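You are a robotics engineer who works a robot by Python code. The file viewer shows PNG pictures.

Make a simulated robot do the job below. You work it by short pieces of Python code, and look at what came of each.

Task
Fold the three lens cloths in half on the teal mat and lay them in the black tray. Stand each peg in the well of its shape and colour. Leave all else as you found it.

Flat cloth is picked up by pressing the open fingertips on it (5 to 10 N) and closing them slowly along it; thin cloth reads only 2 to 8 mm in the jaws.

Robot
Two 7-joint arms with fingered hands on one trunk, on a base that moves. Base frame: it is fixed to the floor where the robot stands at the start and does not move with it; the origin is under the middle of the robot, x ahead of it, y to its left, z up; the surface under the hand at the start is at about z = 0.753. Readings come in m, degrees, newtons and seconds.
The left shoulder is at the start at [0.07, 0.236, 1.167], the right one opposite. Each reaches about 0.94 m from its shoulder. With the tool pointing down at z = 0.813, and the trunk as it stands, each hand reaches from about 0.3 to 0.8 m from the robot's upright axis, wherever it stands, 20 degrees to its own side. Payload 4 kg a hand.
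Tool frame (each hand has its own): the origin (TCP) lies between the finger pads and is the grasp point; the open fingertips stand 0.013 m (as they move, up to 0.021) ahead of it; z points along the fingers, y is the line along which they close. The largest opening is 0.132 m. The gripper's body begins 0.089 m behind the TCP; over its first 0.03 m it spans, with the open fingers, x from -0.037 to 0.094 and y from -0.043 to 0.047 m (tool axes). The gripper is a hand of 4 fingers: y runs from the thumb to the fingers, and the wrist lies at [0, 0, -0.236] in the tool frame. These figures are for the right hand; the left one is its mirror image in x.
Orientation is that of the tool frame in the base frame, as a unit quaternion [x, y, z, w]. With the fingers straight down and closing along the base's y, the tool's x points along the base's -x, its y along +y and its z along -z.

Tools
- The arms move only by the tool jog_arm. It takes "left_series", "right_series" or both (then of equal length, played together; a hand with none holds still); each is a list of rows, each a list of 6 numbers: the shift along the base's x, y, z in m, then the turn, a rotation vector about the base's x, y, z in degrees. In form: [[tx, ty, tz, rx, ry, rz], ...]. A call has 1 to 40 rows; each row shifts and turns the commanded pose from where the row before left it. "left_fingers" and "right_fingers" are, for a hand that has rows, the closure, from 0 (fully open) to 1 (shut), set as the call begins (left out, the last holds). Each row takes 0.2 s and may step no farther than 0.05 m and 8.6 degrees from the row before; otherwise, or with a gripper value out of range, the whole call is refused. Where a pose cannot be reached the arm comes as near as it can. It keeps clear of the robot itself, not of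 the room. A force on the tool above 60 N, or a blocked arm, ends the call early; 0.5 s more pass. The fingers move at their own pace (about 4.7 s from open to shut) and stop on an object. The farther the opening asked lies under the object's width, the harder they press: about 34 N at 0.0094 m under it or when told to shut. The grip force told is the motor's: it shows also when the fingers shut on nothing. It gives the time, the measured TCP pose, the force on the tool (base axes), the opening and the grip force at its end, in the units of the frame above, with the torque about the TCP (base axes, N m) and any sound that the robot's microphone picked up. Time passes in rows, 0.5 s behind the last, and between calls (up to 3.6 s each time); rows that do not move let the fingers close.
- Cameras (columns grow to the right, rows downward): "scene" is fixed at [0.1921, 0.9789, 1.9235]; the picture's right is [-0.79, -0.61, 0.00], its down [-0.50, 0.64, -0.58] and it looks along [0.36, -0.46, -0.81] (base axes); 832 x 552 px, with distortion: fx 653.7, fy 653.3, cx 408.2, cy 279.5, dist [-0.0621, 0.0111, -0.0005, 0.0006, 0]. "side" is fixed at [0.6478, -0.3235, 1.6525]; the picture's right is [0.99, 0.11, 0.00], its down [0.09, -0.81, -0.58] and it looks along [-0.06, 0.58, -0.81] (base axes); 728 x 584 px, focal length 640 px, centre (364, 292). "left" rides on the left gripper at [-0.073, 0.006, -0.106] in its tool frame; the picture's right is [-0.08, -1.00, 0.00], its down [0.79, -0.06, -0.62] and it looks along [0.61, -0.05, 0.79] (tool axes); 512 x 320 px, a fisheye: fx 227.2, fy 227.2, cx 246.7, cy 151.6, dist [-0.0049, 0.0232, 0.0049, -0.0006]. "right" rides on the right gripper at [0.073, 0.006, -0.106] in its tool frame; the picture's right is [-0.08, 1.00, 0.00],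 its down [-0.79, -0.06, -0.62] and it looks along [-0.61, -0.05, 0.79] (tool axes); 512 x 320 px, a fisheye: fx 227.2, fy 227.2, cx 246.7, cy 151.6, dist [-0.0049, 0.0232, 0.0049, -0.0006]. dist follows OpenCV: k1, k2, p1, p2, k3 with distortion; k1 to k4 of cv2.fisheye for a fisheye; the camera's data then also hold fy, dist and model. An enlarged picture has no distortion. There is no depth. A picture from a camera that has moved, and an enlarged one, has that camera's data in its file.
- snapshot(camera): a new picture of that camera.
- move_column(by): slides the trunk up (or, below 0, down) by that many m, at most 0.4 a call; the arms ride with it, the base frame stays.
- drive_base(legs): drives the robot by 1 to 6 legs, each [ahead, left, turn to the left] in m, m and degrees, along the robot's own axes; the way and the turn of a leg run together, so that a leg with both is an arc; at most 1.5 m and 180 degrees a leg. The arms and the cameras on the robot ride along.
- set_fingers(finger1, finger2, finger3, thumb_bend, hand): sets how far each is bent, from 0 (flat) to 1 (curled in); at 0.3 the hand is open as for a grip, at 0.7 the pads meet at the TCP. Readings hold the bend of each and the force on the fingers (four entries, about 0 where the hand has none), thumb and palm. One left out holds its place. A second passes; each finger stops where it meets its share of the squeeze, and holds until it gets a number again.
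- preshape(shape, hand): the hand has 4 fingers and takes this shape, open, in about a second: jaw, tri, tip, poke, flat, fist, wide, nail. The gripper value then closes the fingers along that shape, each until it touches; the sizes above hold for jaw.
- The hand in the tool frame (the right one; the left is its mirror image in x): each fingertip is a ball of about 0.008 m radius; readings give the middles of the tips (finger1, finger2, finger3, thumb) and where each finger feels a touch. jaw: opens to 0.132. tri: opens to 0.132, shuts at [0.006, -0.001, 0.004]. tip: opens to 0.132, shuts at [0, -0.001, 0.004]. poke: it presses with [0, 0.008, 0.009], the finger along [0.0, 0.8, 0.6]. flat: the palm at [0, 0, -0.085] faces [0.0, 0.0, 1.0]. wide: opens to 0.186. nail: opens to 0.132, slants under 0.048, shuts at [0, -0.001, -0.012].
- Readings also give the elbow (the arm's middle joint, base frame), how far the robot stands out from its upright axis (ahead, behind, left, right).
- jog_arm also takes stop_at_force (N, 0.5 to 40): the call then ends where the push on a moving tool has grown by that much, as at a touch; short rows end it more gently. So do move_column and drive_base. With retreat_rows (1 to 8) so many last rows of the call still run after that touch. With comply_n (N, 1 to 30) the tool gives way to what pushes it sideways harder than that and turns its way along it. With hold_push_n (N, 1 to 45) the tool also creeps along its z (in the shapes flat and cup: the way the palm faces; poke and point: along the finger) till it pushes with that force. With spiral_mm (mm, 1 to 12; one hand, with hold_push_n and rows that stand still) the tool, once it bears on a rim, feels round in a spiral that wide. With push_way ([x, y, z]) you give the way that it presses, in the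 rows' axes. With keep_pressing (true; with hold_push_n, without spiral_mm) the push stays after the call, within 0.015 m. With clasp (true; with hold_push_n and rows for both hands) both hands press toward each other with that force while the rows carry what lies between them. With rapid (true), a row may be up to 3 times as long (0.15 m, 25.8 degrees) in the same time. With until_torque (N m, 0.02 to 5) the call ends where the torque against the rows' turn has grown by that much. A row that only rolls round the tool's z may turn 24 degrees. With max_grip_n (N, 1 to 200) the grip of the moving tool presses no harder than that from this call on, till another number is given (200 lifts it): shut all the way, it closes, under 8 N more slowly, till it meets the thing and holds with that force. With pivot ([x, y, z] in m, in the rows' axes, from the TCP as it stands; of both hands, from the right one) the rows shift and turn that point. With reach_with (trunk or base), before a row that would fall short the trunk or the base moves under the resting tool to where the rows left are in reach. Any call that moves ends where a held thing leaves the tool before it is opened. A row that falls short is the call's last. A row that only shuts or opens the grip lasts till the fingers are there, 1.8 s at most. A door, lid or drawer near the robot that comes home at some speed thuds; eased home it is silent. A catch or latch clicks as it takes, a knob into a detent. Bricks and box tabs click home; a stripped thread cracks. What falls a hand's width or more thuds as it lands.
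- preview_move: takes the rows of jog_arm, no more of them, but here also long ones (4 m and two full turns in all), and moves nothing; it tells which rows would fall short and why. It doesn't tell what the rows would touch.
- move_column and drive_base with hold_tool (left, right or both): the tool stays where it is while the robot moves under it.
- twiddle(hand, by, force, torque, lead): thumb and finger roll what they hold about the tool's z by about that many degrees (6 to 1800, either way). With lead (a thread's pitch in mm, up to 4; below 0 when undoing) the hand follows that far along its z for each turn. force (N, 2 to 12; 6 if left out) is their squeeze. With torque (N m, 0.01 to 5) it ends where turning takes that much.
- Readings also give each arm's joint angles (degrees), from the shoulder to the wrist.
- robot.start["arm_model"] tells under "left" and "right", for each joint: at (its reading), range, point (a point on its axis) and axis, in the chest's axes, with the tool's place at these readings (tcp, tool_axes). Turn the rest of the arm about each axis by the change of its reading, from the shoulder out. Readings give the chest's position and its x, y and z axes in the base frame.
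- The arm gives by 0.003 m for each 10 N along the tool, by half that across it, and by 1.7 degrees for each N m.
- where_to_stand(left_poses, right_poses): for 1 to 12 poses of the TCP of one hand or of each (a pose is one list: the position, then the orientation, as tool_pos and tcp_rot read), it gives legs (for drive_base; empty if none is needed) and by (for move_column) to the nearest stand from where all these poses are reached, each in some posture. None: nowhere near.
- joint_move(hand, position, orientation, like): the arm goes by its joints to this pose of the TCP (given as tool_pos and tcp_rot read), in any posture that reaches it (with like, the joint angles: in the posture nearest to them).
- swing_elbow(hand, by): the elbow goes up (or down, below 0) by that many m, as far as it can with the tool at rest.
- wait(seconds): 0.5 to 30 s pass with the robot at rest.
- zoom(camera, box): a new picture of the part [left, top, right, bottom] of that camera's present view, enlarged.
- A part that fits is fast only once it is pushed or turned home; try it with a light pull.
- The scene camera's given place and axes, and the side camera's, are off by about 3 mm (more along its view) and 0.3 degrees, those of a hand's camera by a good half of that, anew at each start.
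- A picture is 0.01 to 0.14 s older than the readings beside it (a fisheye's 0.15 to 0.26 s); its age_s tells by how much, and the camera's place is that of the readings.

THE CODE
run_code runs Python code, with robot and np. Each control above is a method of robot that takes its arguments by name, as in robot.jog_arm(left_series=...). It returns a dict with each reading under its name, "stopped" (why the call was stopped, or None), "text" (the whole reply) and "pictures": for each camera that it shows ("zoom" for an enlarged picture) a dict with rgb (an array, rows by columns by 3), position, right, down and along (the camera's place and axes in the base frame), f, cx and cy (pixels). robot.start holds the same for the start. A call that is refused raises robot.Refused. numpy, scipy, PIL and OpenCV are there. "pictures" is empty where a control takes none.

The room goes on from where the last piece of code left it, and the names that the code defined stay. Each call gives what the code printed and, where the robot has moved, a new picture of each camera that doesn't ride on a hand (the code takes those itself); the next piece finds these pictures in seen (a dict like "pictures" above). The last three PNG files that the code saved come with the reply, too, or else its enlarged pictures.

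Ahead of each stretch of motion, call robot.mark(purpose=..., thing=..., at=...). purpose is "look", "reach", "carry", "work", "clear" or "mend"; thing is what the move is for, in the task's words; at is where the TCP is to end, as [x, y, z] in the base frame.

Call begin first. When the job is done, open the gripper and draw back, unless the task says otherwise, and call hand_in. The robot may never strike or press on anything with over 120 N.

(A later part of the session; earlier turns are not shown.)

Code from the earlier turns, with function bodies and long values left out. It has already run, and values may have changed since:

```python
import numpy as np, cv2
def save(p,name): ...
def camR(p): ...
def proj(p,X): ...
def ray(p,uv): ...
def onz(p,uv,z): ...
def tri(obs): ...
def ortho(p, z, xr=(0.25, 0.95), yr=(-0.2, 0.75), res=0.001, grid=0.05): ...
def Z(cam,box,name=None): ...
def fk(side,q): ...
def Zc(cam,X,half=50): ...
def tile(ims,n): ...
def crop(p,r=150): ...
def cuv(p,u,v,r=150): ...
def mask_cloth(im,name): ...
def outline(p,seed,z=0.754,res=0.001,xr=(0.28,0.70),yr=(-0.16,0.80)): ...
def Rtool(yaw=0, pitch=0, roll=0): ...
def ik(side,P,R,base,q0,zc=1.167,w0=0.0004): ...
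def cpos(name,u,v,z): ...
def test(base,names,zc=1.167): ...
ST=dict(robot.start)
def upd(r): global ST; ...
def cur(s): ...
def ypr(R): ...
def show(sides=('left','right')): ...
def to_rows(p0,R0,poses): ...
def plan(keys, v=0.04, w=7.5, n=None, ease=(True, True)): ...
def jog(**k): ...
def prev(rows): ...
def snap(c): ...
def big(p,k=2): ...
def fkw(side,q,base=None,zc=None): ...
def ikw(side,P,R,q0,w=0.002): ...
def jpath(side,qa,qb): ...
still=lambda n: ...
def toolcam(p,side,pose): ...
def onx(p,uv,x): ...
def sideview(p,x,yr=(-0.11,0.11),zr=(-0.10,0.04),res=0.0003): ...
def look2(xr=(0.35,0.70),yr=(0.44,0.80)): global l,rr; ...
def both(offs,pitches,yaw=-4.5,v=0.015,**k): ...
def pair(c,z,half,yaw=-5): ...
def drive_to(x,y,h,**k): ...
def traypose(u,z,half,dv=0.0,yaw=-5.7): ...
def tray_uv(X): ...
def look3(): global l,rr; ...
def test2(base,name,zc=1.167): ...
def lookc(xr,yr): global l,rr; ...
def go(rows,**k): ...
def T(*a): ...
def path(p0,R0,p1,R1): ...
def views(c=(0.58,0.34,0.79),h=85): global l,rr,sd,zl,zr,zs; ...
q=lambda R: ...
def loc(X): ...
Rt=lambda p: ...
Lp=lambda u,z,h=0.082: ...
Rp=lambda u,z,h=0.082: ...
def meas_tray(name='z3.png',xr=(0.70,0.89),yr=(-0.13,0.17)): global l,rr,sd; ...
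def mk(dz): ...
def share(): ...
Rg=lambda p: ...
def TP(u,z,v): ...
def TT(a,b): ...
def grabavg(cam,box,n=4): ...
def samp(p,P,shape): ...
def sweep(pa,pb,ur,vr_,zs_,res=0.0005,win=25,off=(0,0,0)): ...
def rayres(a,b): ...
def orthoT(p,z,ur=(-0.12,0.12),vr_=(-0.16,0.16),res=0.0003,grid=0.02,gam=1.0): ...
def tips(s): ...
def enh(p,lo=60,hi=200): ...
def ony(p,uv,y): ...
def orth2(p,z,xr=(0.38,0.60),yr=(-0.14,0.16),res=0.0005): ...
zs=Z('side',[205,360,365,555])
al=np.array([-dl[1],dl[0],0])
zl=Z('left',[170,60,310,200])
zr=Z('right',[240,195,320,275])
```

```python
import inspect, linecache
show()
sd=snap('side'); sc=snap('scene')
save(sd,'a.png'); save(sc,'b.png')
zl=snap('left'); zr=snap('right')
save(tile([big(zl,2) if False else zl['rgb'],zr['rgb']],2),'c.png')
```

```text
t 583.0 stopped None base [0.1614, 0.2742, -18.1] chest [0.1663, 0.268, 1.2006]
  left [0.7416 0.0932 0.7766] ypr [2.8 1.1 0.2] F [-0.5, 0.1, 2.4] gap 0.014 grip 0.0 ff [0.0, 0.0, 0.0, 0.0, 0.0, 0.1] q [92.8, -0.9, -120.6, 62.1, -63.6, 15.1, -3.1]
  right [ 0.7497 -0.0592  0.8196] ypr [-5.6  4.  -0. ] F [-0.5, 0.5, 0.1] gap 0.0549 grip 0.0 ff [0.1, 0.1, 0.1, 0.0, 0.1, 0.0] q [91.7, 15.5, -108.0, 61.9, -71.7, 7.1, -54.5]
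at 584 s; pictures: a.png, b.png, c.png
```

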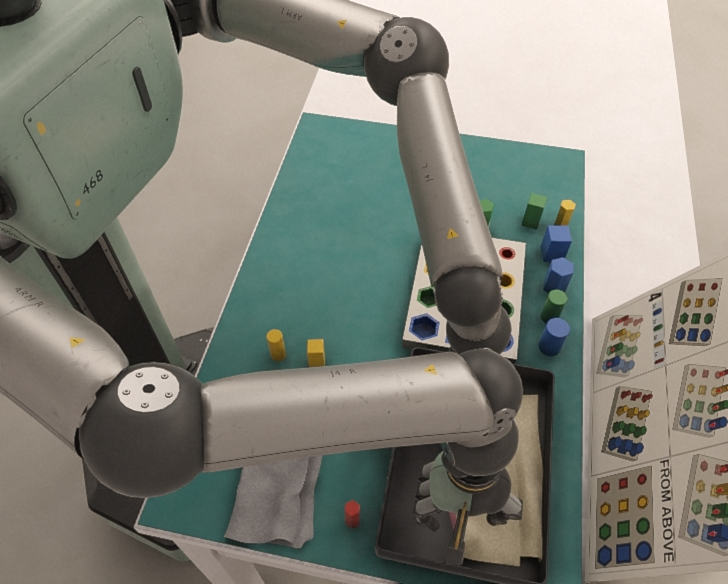

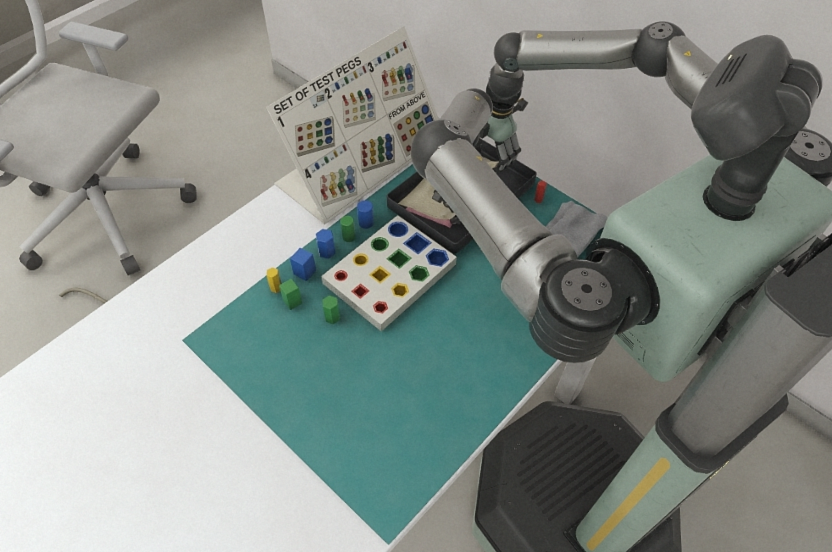

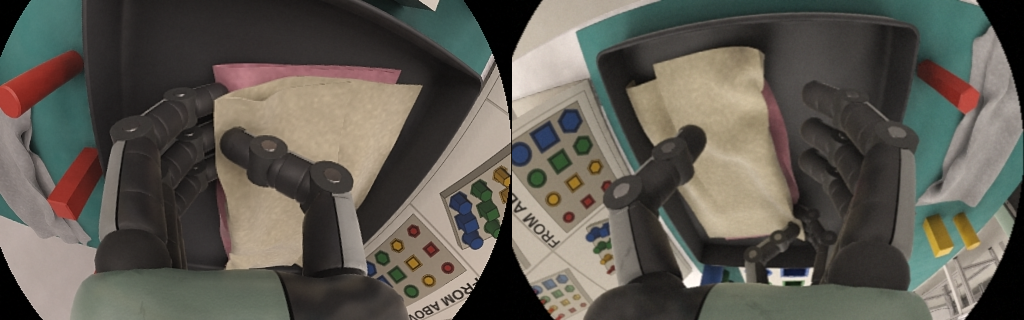

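```python
p,R=cur('left')
tgt=p+np.array([0.012,-0.001,0.048])
robot.mark(purpose='mend',thing='yellow lens cloth',at=tgt.tolist())
r=go(plan({'left':[(tgt,R)]},v=0.008))
show(); views(c=(0.76,0.0,0.78),h=100)
```

```text
t 586.0 stopped None base [0.1614, 0.2742, -18.1] chest [0.1666, 0.2679, 1.2006]
  left [0.7542 0.0929 0.8237] ypr [2.8 1.1 0.2] F [0.0, -0.2, 0.1] gap 0.0143 grip 0.0 ff [0.0, 0.1, 0.1, 0.1, 0.1, 0.0] q [97.2, -0.2, -118.9, 62.5, -67.0, 18.1, -4.4]
  right [ 0.7498 -0.0592  0.8196] ypr [-5.6  4.  -0. ] F [-0.6, 0.6, 0.1] gap 0.0549 grip 0.0 ff [0.0, 0.0, 0.0, 0.0, 0.0, 0.0] q [91.7, 15.5, -108.0, 62.0, -71.7, 7.0, -54.4]
at 587 s; pictures: scene, side, z1.png, z2.png
```

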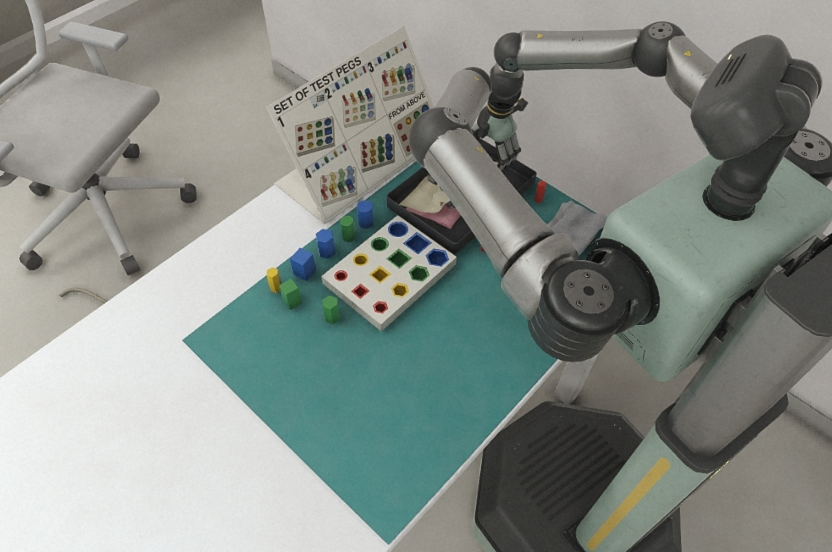

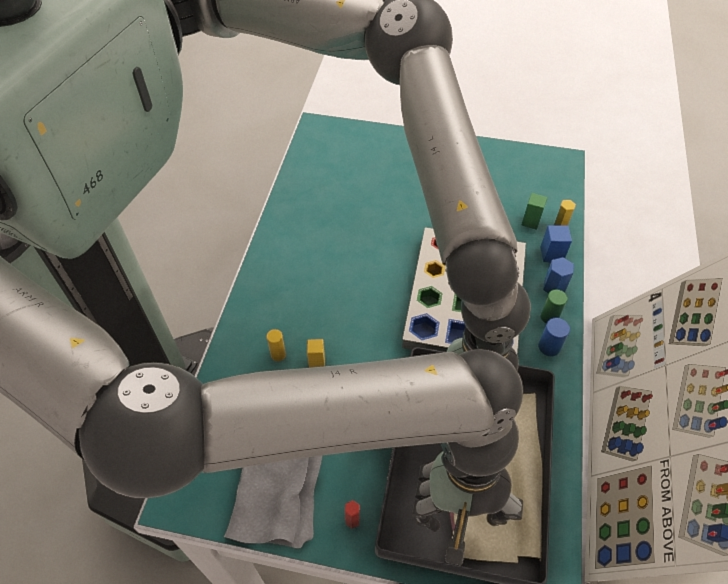

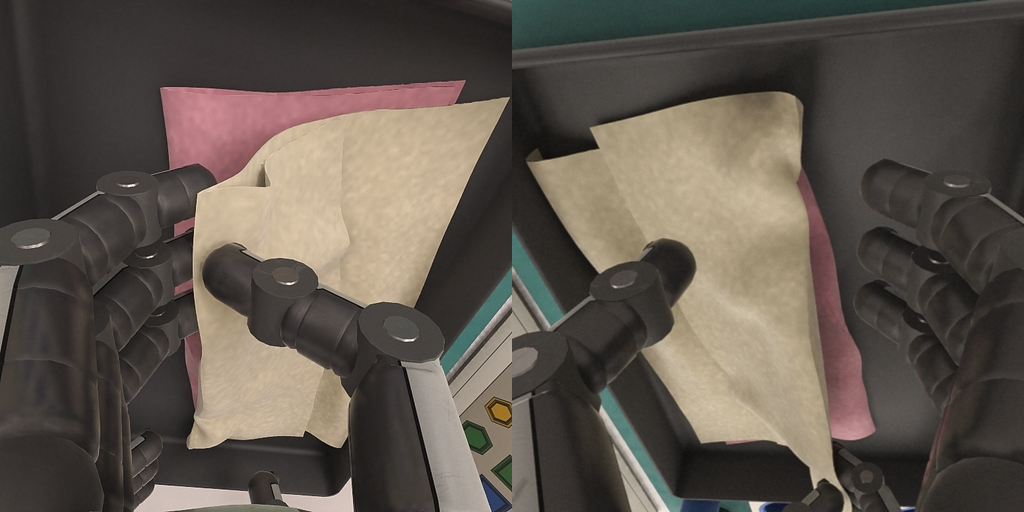

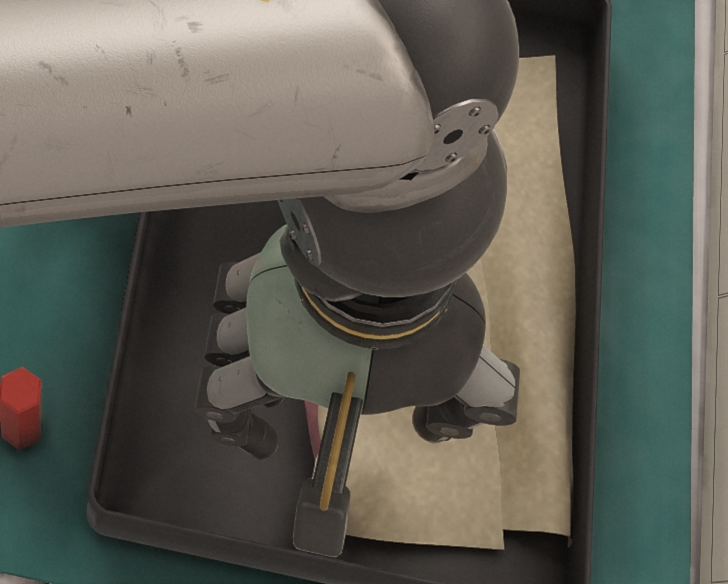

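```python
p,R=cur('left')
tgt=p+np.array([0.014,-0.002,0.045])
robot.mark(purpose='mend',thing='yellow lens cloth',at=tgt.tolist())
r=go(plan({'left':[(tgt,R)]},v=0.009))
show(); views(c=(0.76,0.0,0.78),h=100)
```

```text
t 588.9 stopped None base [0.1614, 0.2742, -18.1] chest [0.1666, 0.268, 1.2006]
  left [0.7684 0.0906 0.8692] ypr [2.8 1.1 0.2] F [0.1, -0.1, -0.1] gap 0.0143 grip 0.0 ff [0.0, 0.0, 0.0, 0.0, 0.1, 0.0] q [101.2, -0.9, -118.2, 59.8, -70.4, 22.4, -7.2]
  right [ 0.7498 -0.0592  0.8196] ypr [-5.6  4.  -0. ] F [-0.4, 0.5, 0.0] gap 0.0549 grip 0.0 ff [0.0, 0.0, 0.0, 0.0, 0.1, 0.0] q [91.7, 15.5, -108.0, 62.0, -71.7, 7.0, -54.4]
at 590 s; pictures: scene, side, z1.png, z2.png
```

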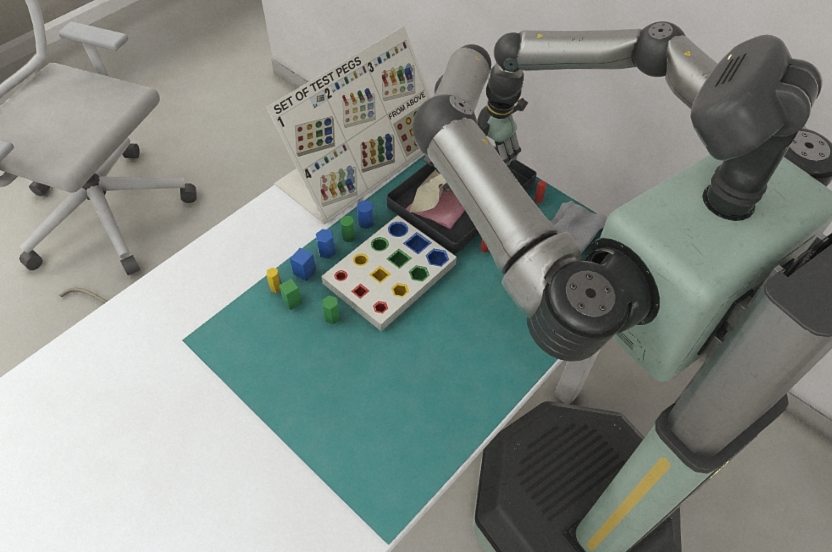

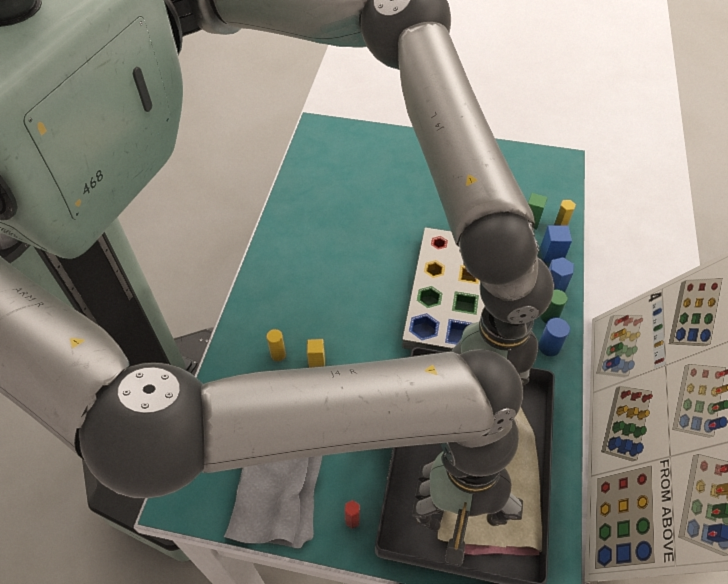

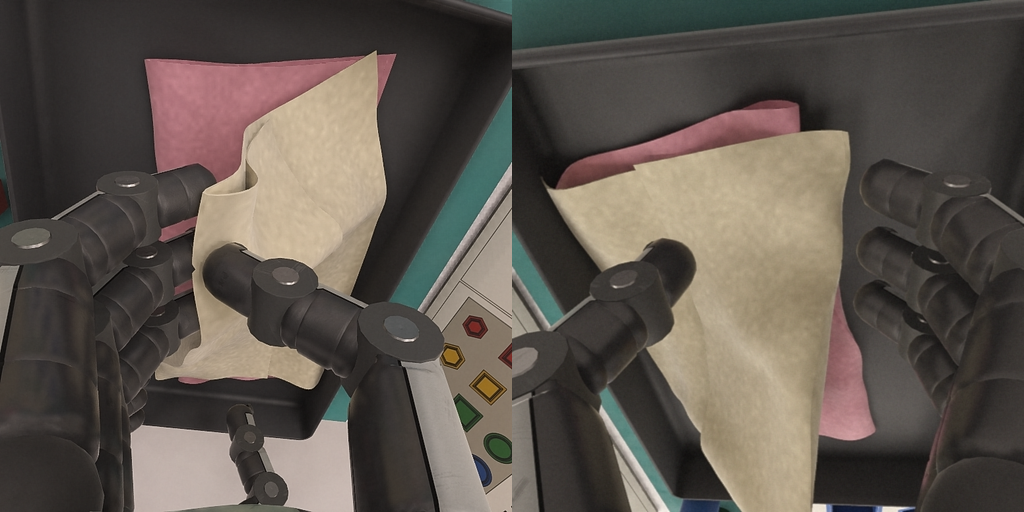

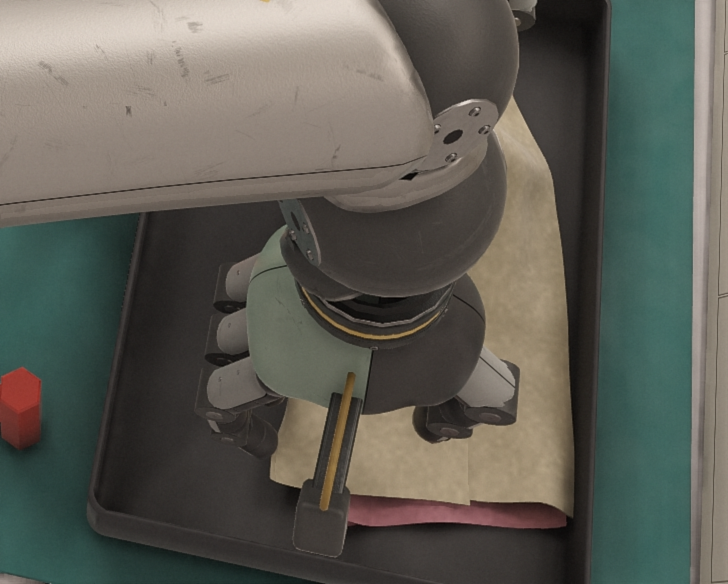

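```python
print(zr['rgb'].shape, zs['rgb'].shape)
A=T((zr,(336,132)),(zs,(271,480)))
A2=T((zr,(336,132)),(zs,(271,480)),(zl,(155,378)))
print('uv',tray_uv(A))
B=T((zr,(121,166)),(zs,(469,504)))   # top edge right corner
C=T((zr,(31,177)),(zs,(573,517)))  # bottom edge right corner
print(np.linalg.norm(A-B),np.linalg.norm(B-C))
print(tips('left')); print(tips('right'))
# fold line between left pinch and A
Lp=tips('left')[[1,3]].mean(0)
for f in (0,0.1,0.2,0.3,0.4,0.6,0.8):
    X=A+(Lp-A)*f; print(f,np.round(X,4),np.round(proj(zr,X)[0]),np.round(proj(zl,X)[0]))
print(np.linalg.norm(Lp-A))
save(big(zr,2),'z1.png'); save(big(zl,2),'z2.png')
```

```text
(512, 512, 3) (584, 728, 3)
[ 0.7233 -0.0801  0.7497] [0.0031 0.0031]
[ 0.7215 -0.0883  0.7788] [0.0044 0.003  0.0021]
uv [-0.026  -0.1092]
[ 0.8068 -0.0909  0.7864] [0.0025 0.0025]
[ 0.8556 -0.088   0.7731] [0.0023 0.0023]
0.09185300489982659 0.050707557614824296
[[0.7476 0.1124 0.8646]
 [0.7513 0.089  0.8618]
 [0.7548 0.0671 0.8641]
 [0.7623 0.09   0.8752]]
[[ 0.7125 -0.0789  0.8121]
 [ 0.7144 -0.0557  0.8119]
 [ 0.7177 -0.0324  0.8122]
 [ 0.7863 -0.063   0.8184]]
0 [ 0.7233 -0.0801  0.7497] [338. 124.] [165. 344.]
0.1 [ 0.7266 -0.0632  0.7615] [334. 174.] [167. 341.]
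0.2 [ 0.73   -0.0462  0.7734] [331. 222.] [170. 337.]
0.3 [ 0.7333 -0.0292  0.7853] [328. 269.] [172. 332.]
0.4 [ 0.7367 -0.0123  0.7972] [325. 316.] [175. 327.]
0.6 [0.7434 0.0217 0.821 ] [319. 407.] [183. 313.]
0.8 [0.7501 0.0556 0.8447] [314. 495.] [194. 293.]
0.20978224400297474
at 590 s; pictures: z1.png, z2.png
```

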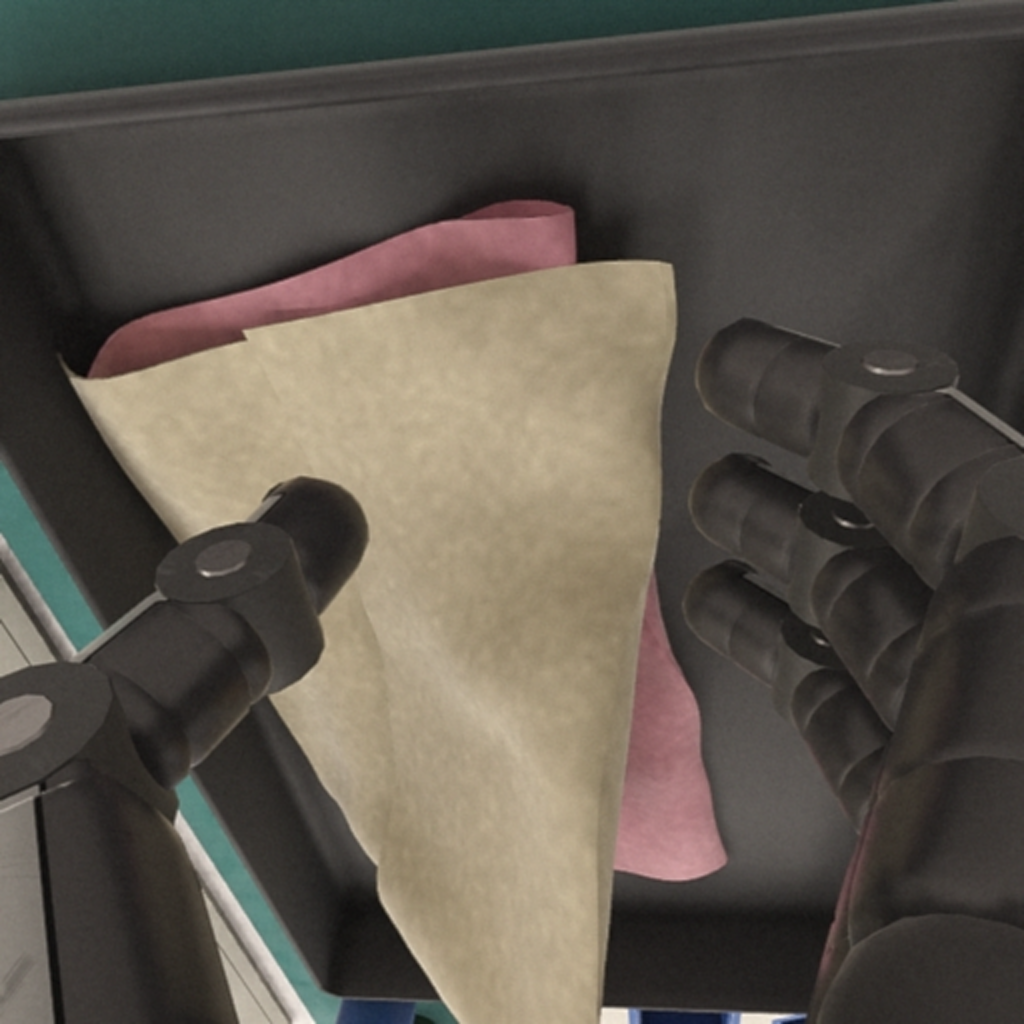

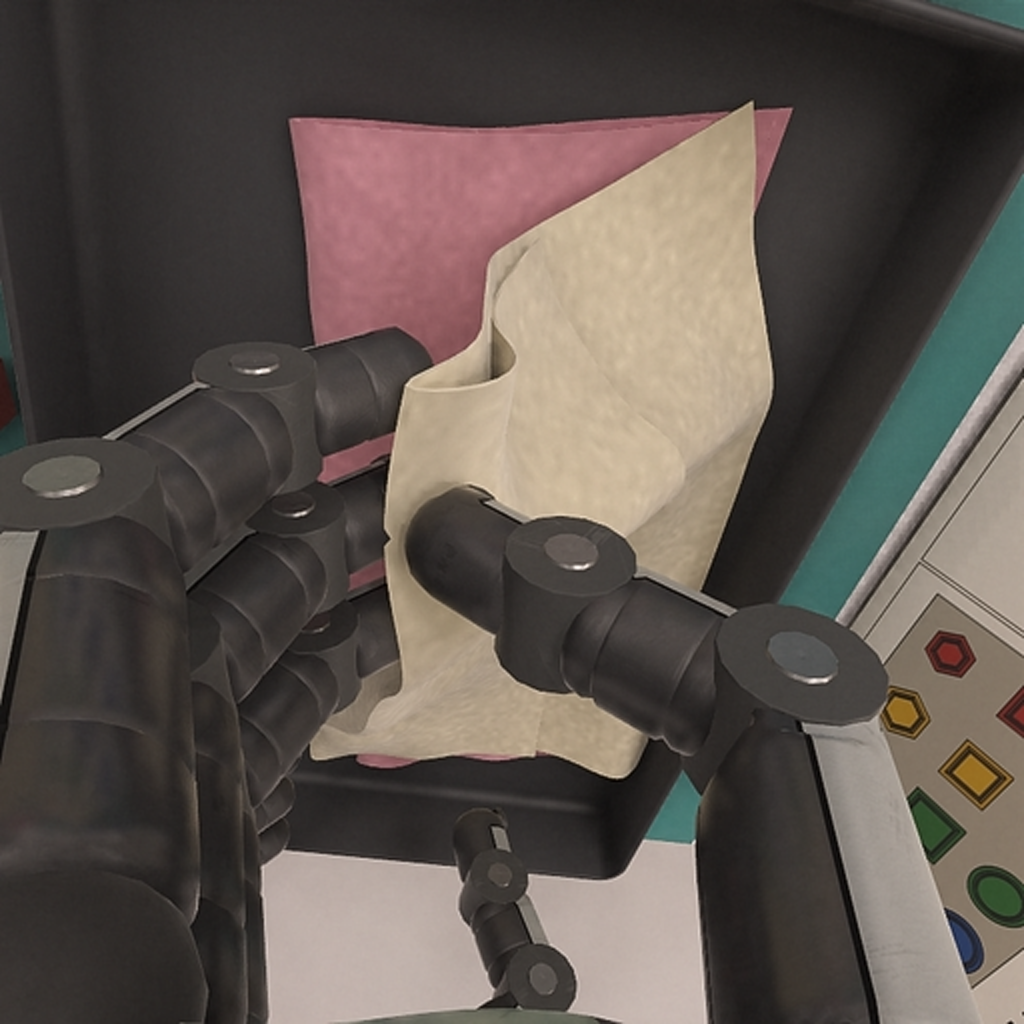

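```python
p,R=cur('left')
tgt=p+np.array([0.004,-0.002,0.028])
robot.mark(purpose='mend',thing='yellow lens cloth',at=tgt.tolist())
r=go(plan({'left':[(tgt,R)]},v=0.008))
show(); views(c=(0.76,0.0,0.78),h=100)
```

```text
t 591.3 stopped None base [0.1614, 0.2742, -18.1] chest [0.1667, 0.2679, 1.2006]
  left [0.7729 0.0893 0.8966] ypr [2.8 1.1 0.2] F [0.1, 0.1, 0.1] gap 0.0143 grip 0.1 ff [0.0, 0.0, 0.0, 0.0, 0.0, 0.1] q [103.6, -1.4, -117.8, 58.6, -72.5, 24.8, -8.6]
  right [ 0.7498 -0.0592  0.8196] ypr [-5.6  4.  -0. ] F [-0.6, 0.6, 0.1] gap 0.0549 grip 0.1 ff [0.0, 0.1, 0.0, 0.1, 0.0, 0.1] q [91.7, 15.5, -108.0, 62.0, -71.7, 7.0, -54.4]
at 592 s; pictures: scene, side, z1.png, z2.png
```

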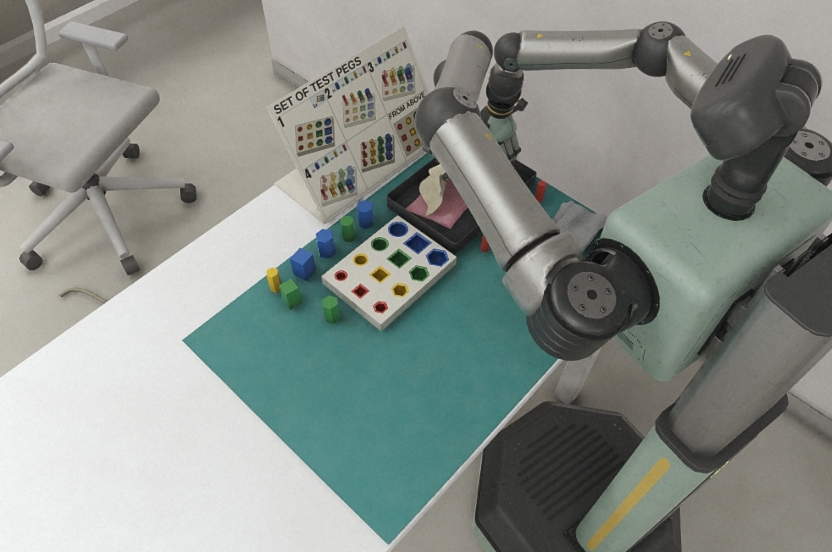

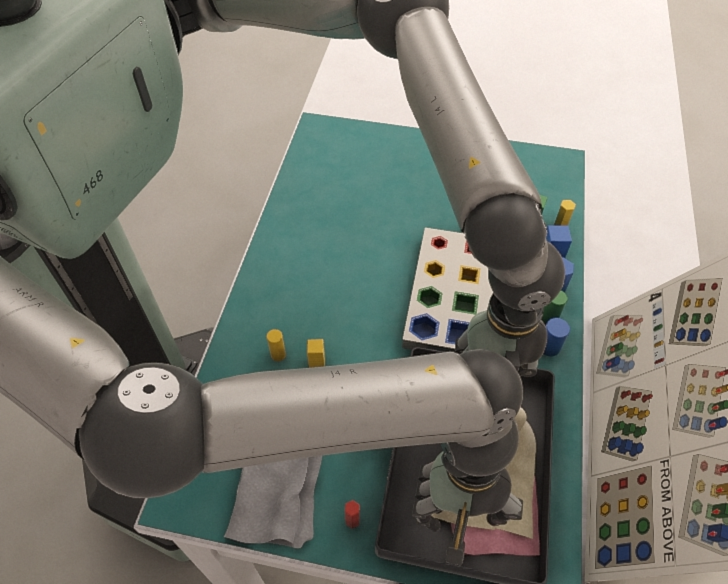

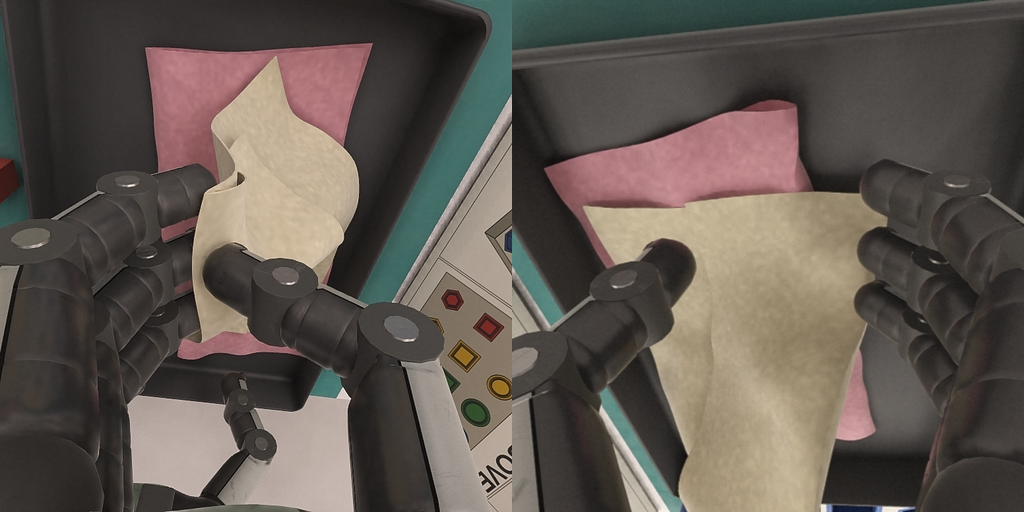

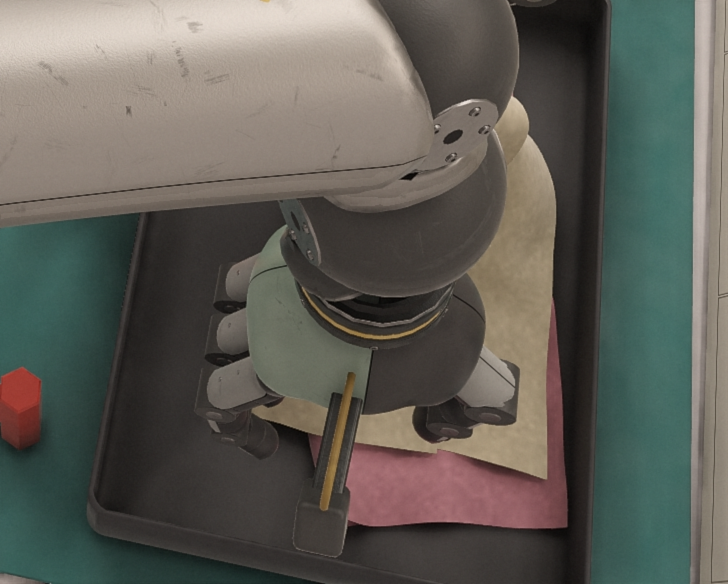

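```python
Lp=tips('left')[[1,3]].mean(0); print(Lp)
for z in (0.76,0.77,0.78,0.79):
    A=onz(zs,(250,409),z); print(z,np.round(A,4),np.linalg.norm(A-Lp),np.round(proj(zr,A)[0]),np.round(proj(zl,A)[0]))
B=T((zr,(172,206)),(zs,(437,452))); C=T((zr,(71,206)),(zs,(547,478)))
T((zr,(32,166)),(zs,(567,527)))
zz=Z('side',[405,490,485,550]); save(zz,'z2.png')
zr2=Z('right',[220,80,340,200]); zl2=Z('left',[180,110,300,230]); save(tile([zl2['rgb'],zr2['rgb']],2),'z1.png')
zc=Zc('scene',(0.76,0.03,0.8),60); save(zc,'z3.png')
```

```text
[0.7613 0.0882 0.8959]
0.76 [[ 0.7102 -0.0548  0.76  ]] 0.20378273817077322 [373. 185.] [147. 305.]
0.77 [[ 0.7095 -0.0578  0.77  ]] 0.19962921751630788 [377. 188.] [144. 315.]
0.78 [[ 0.7088 -0.0608  0.78  ]] 0.19594730821012396 [383. 191.] [141. 327.]
0.79 [[ 0.7081 -0.0639  0.79  ]] 0.19276403633001088 [389. 195.] [138. 338.]
[ 0.7918 -0.0723  0.7899] [0.0014 0.0014]
[ 0.844  -0.073   0.7746] [0.0021 0.0021]
[ 0.8531 -0.0923  0.7721] [0.0024 0.0024]
at 596 s; pictures: z2.png, z1.png, z3.png
```

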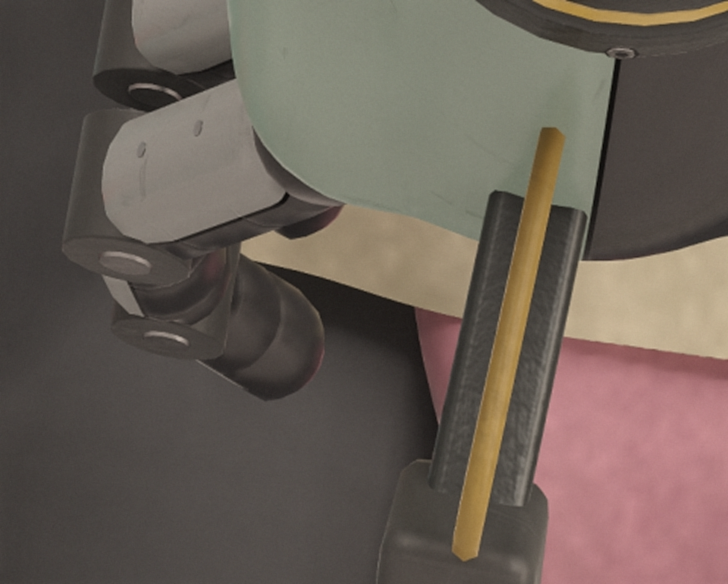

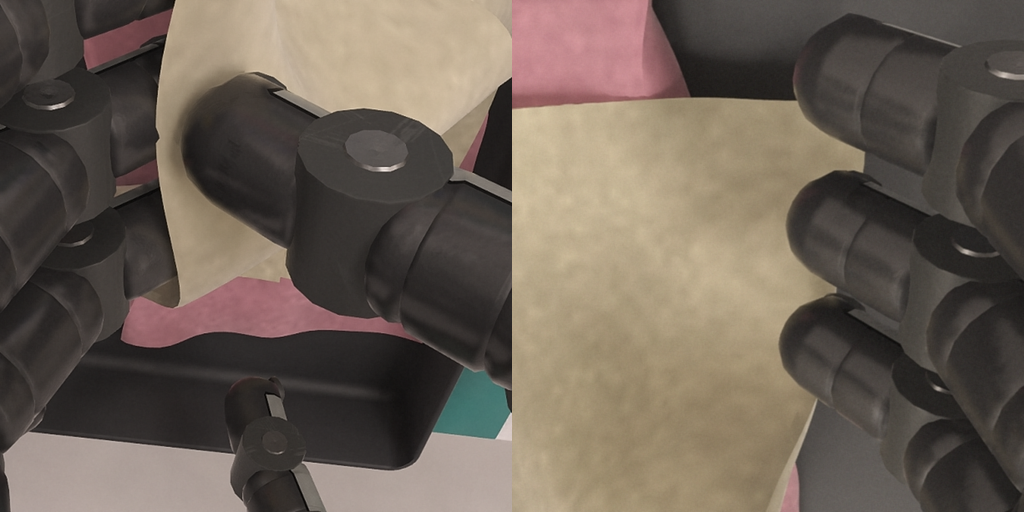

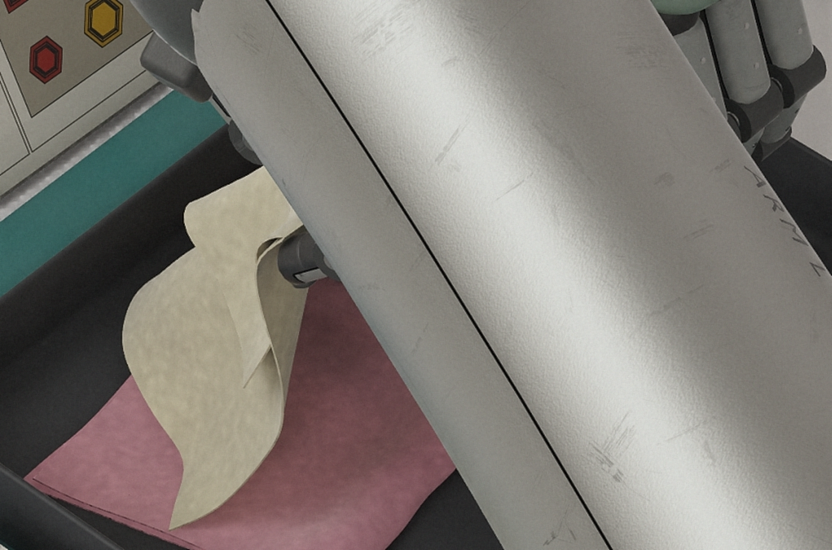

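```python
A=np.array([0.708,-0.058,0.772]); L3=np.array([0.755,0.06,0.897])
e1=(L3-A)/np.linalg.norm(L3-A); e2=np.array([0.084,-0.014,0.0]); e2-=e1*(e2@e1); e2/=np.linalg.norm(e2); nn=np.cross(e2,e1)
print(e1,e2,nn)
for s in (0.03,0.05,0.065,0.08,0.1,0.12):
    X=A+e1*s; print(s,np.round(X,4),np.round(proj(zr,X)[0]))
P0=A+e1*0.062
Rr=Rtool(-14,15,22); print(np.round(Rr,3), 'x.e1',Rr[:,0]@e1,'y.e1',Rr[:,1]@e1)
f2=np.array(ST['right_fingertips'][1]); th=np.array(ST['right_fingertips'][3]); print(ST['right_fingertips'])
def sheet(X): d=np.atleast_2d(X)-P0; return np.round(np.c_[d@e1,d@e2,d@nn],4)
pr=P0-0.017*e2-0.017*nn-Rr@f2
print('TCP',pr)
for nm,q in dict(f1=ST['right_fingertips'][0],f2=f2,f3=ST['right_fingertips'][2],th=th,kn1=[0.034,0.066,-0.045],kn3=[-0.034,0.066,-0.045],mid1=[0.034,0.058,-0.015],cam=[0.094,0,-0.089],thk=[0.012,-0.066,-0.045]).items():
    X=pr+Rr@np.array(q); print(nm,np.round(X,4),'uv',np.round(tray_uv(X),4),'sheet',sheet(X))
w1=pr+0.02*nn-0.002*e2+np.array([0,-0.004,0.008])
rows=plan({'right':[(w1,Rtool(-12,12,17)),(pr,Rr)]},v=0.008,w=3)
print(w1,robot.preview_move(**rows)['text'],len(rows['right_series']))
```

```text
[0.2637 0.6621 0.7014] [ 0.9575 -0.2677 -0.1074] [-0.1167 -0.6999  0.7046]
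0.03 [ 0.7159 -0.0381  0.793 ] [370. 258.]
0.05 [ 0.7212 -0.0249  0.8071] [362. 306.]
0.065 [ 0.7251 -0.015   0.8176] [356. 343.]
0.08 [ 0.7291 -0.005   0.8281] [349. 381.]
0.1 [0.7344 0.0082 0.8421] [340. 433.]
0.12 [0.7396 0.0215 0.8562] [331. 486.]
[[-0.13  -0.937  0.323]
 [-0.923  0.234  0.305]
 [-0.362 -0.259 -0.896]] x.e1 -0.899381225227254 y.e1 -0.2739964487380172
[[0.0232, 0.0356, 0.0051], [0.0, 0.036, 0.0052], [-0.0235, 0.035, 0.005], [0.0002, -0.0365, 0.0037]]
TCP [ 0.7421 -0.0105  0.8193]
f1 [ 0.7074 -0.022   0.7971] uv [-0.0476 -0.053 ] sheet [[-0.0207 -0.0129 -0.0074]]
f2 [ 0.7101 -0.0005  0.8053] uv [-0.0471 -0.0313] sheet [[-0.    -0.017 -0.017]]
f3 [0.714  0.0209 0.8143] uv [-0.0453 -0.0096] sheet [[ 0.0215 -0.0199 -0.0261]]
th [ 0.7775 -0.0181  0.8254] uv [ 0.0218 -0.0421] sheet [[0.0202 0.0501 0.0016]]
kn1 [ 0.6613 -0.0402  0.8302] uv [-0.0917 -0.0757] sheet [[-0.0217 -0.0558  0.034 ]]
kn3 [0.6701 0.0226 0.8548] uv [-0.0891 -0.0123] sheet [[ 0.0395 -0.0667  0.0064]]
mid1 [ 0.6785 -0.0329  0.8054] uv [-0.0753 -0.0667] sheet [[-0.0297 -0.0386  0.0094]]
cam [ 0.7011 -0.1245  0.865 ] uv [-0.0437 -0.1556] sheet [[-0.0426  0.0012  0.1129]]
thk [ 0.7879 -0.0507  0.8724] uv [ 0.0353 -0.0736] sheet [[0.0343 0.0637 0.0563]]
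[ 0.7379 -0.028   0.8416] every row is in reach
right fingertips at the last pose, as now bent (base frame): [[0.707, -0.021, 0.798], [0.71, 0.0, 0.806], [0.714, 0.021, 0.815], [0.778, -0.018, 0.826]] 12
at 599 s; pictures: scene, side
```

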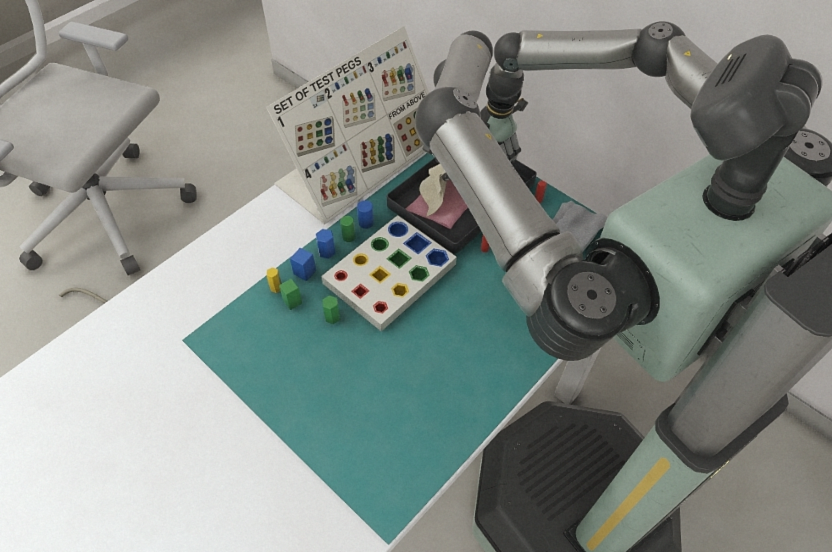

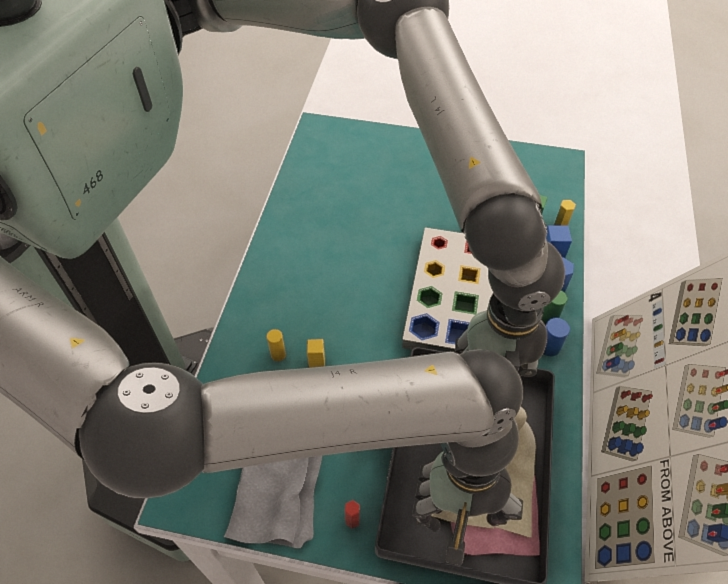

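```python
P0=A+e1*0.056+e2*0.005
Rr=Rtool(-20,15,22)
pr=P0-0.017*e2-0.016*nn-Rr@f2
for nm,q in dict(f1=ST['right_fingertips'][0],f2=f2,f3=ST['right_fingertips'][2],th=th,kn1=[0.034,0.066,-0.045],mid1=[0.034,0.058,-0.015],cam=[0.094,0,-0.089]).items():
    X=pr+Rr@np.array(q); print(nm,np.round(X,4),'uv',np.round(tray_uv(X),4),'sheet',sheet(X))
w1=pr+0.02*nn-0.004*e2+np.array([-0.002,-0.008,0.006])
robot.mark(purpose='mend',thing='yellow lens cloth',at=pr.tolist())
rows=plan({'right':[(w1,Rtool(-16,12,16)),(pr,Rr)]},v=0.008,w=3)
r=go(rows,stop_at_force=4)
show(); views(c=(0.76,0.0,0.78),h=100)
```

```text
f1 [ 0.7082 -0.0277  0.7931] uv [-0.0462 -0.0585] sheet [[-0.021  -0.0152 -0.0064]]
f2 [ 0.7131 -0.0065  0.8013] uv [-0.0434 -0.037 ] sheet [[-0.    -0.017 -0.016]]
f3 [0.7193 0.0144 0.8102] uv [-0.0393 -0.0156] sheet [[ 0.0217 -0.0177 -0.025 ]]
th [ 0.7784 -0.031   0.8213] uv [ 0.024  -0.0549] sheet [[0.015  0.0499 0.0077]]
kn1 [ 0.6605 -0.0409  0.8262] uv [-0.0924 -0.0765] sheet [[-0.0192 -0.0609  0.0318]]
mid1 [ 0.6783 -0.0354  0.8014] uv [-0.0751 -0.0692] sheet [[-0.0283 -0.0426  0.0084]]
cam [ 0.6913 -0.1288  0.861 ] uv [-0.053  -0.1609] sheet [[-0.0449 -0.0116  0.1142]]
t 602.5 stopped None base [0.1614, 0.2742, -18.1] chest [0.1661, 0.2676, 1.2008]
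  left [0.7728 0.0891 0.8965] ypr [2.8 1.1 0.2] F [0.1, 0.1, 0.1] gap 0.0143 grip 0.0 ff [0.1, 0.0, 0.0, 0.0, 0.1, 0.0] q [103.6, -1.4, -117.8, 58.5, -72.5, 24.8, -8.6]
  right [ 0.7431 -0.0197  0.8158] ypr [-19.9  14.9  21.9] F [-0.8, 0.3, 0.1] gap 0.0549 grip 0.1 ff [0.0, 0.0, 0.1, 0.0, 0.0, 0.1] q [82.6, 35.1, -96.7, 86.3, -52.3, -3.0, -42.0]
at 603 s; pictures: scene, side, z1.png, z2.png
```

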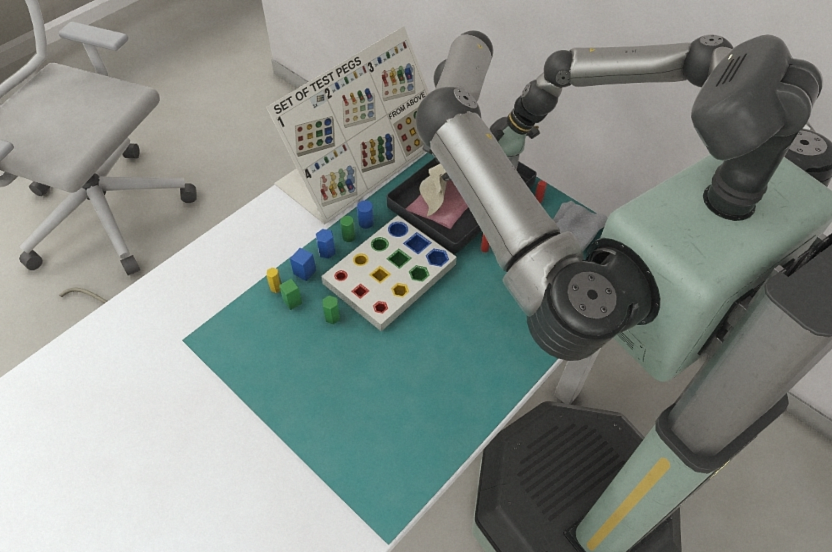

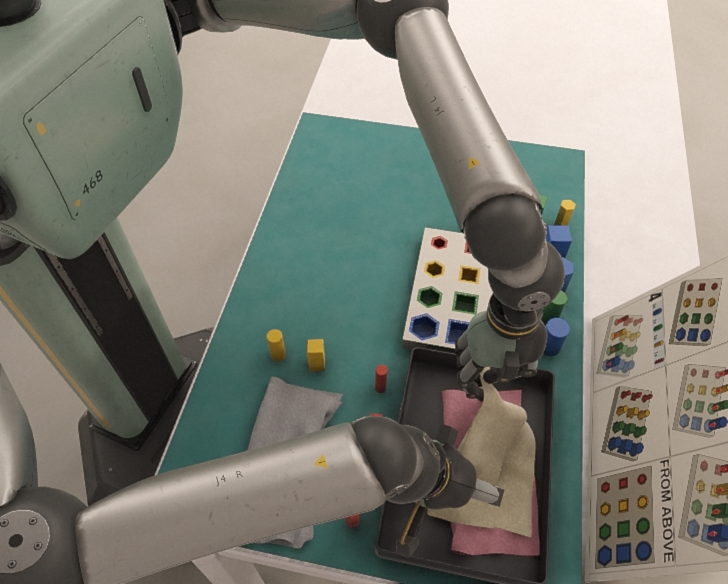

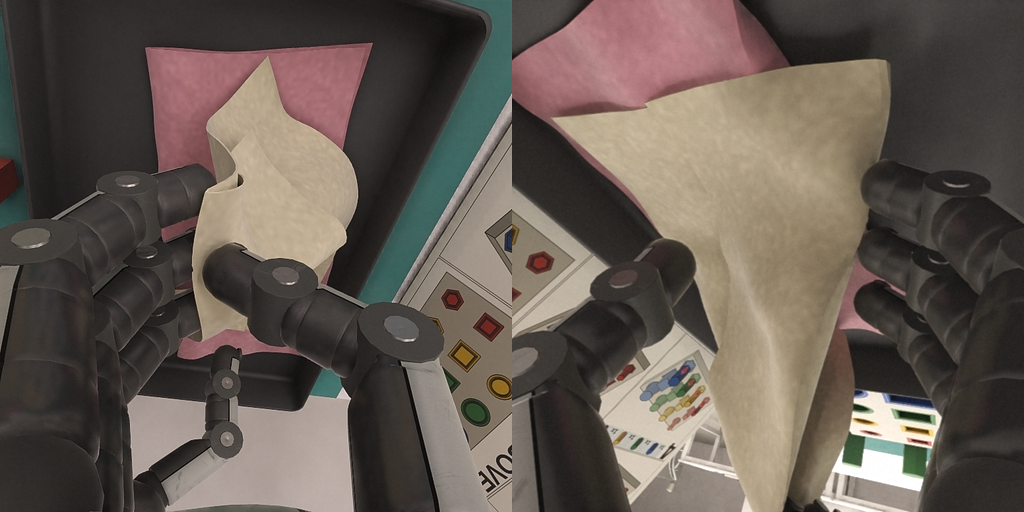

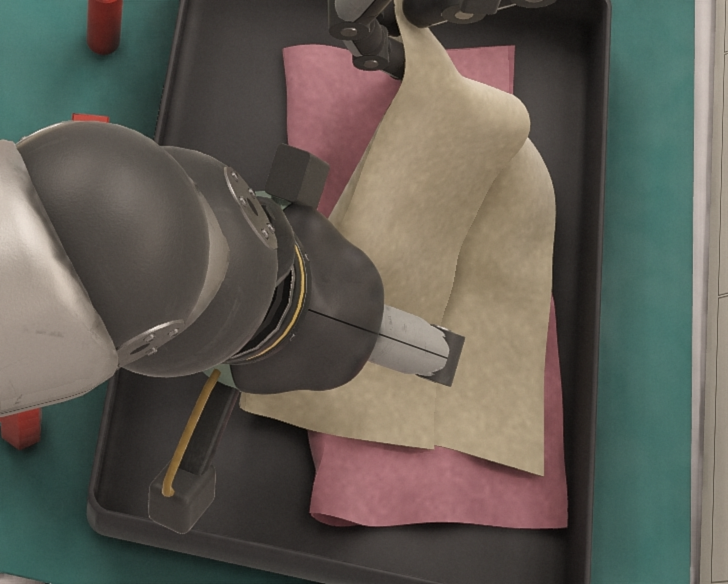

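```python
A_=T((zr,(375,60)),(zs,(240,405))); B_=T((zr,(133,106)),(zs,(434,449))); C_=T((zr,(39,117)),(zs,(543,475)))
print(sheet(np.array([A_,B_,C_])))
print(tips('right'))
zr2=Z('right',[230,60,340,190]); save(big(zr2,2),'z1.png')
zl2=Z('left',[190,150,290,250]); save(big(zl2,2),'z2.png')
```

```text
[ 0.7038 -0.0634  0.7918] [0.0005 0.0005]
[ 0.7933 -0.0649  0.7738] [0.0027 0.0027]
[ 0.8434 -0.0704  0.7705] [0.0023 0.0023]
[[-0.0468 -0.0097  0.0182]
 [-0.0369  0.0784 -0.0039]
 [-0.0295  0.1282 -0.0082]]
[[ 0.7073 -0.0276  0.7937]
 [ 0.7122 -0.0064  0.8019]
 [ 0.7184  0.0144  0.8108]
 [ 0.7775 -0.0309  0.8218]]
at 603 s; pictures: z1.png, z2.png
```

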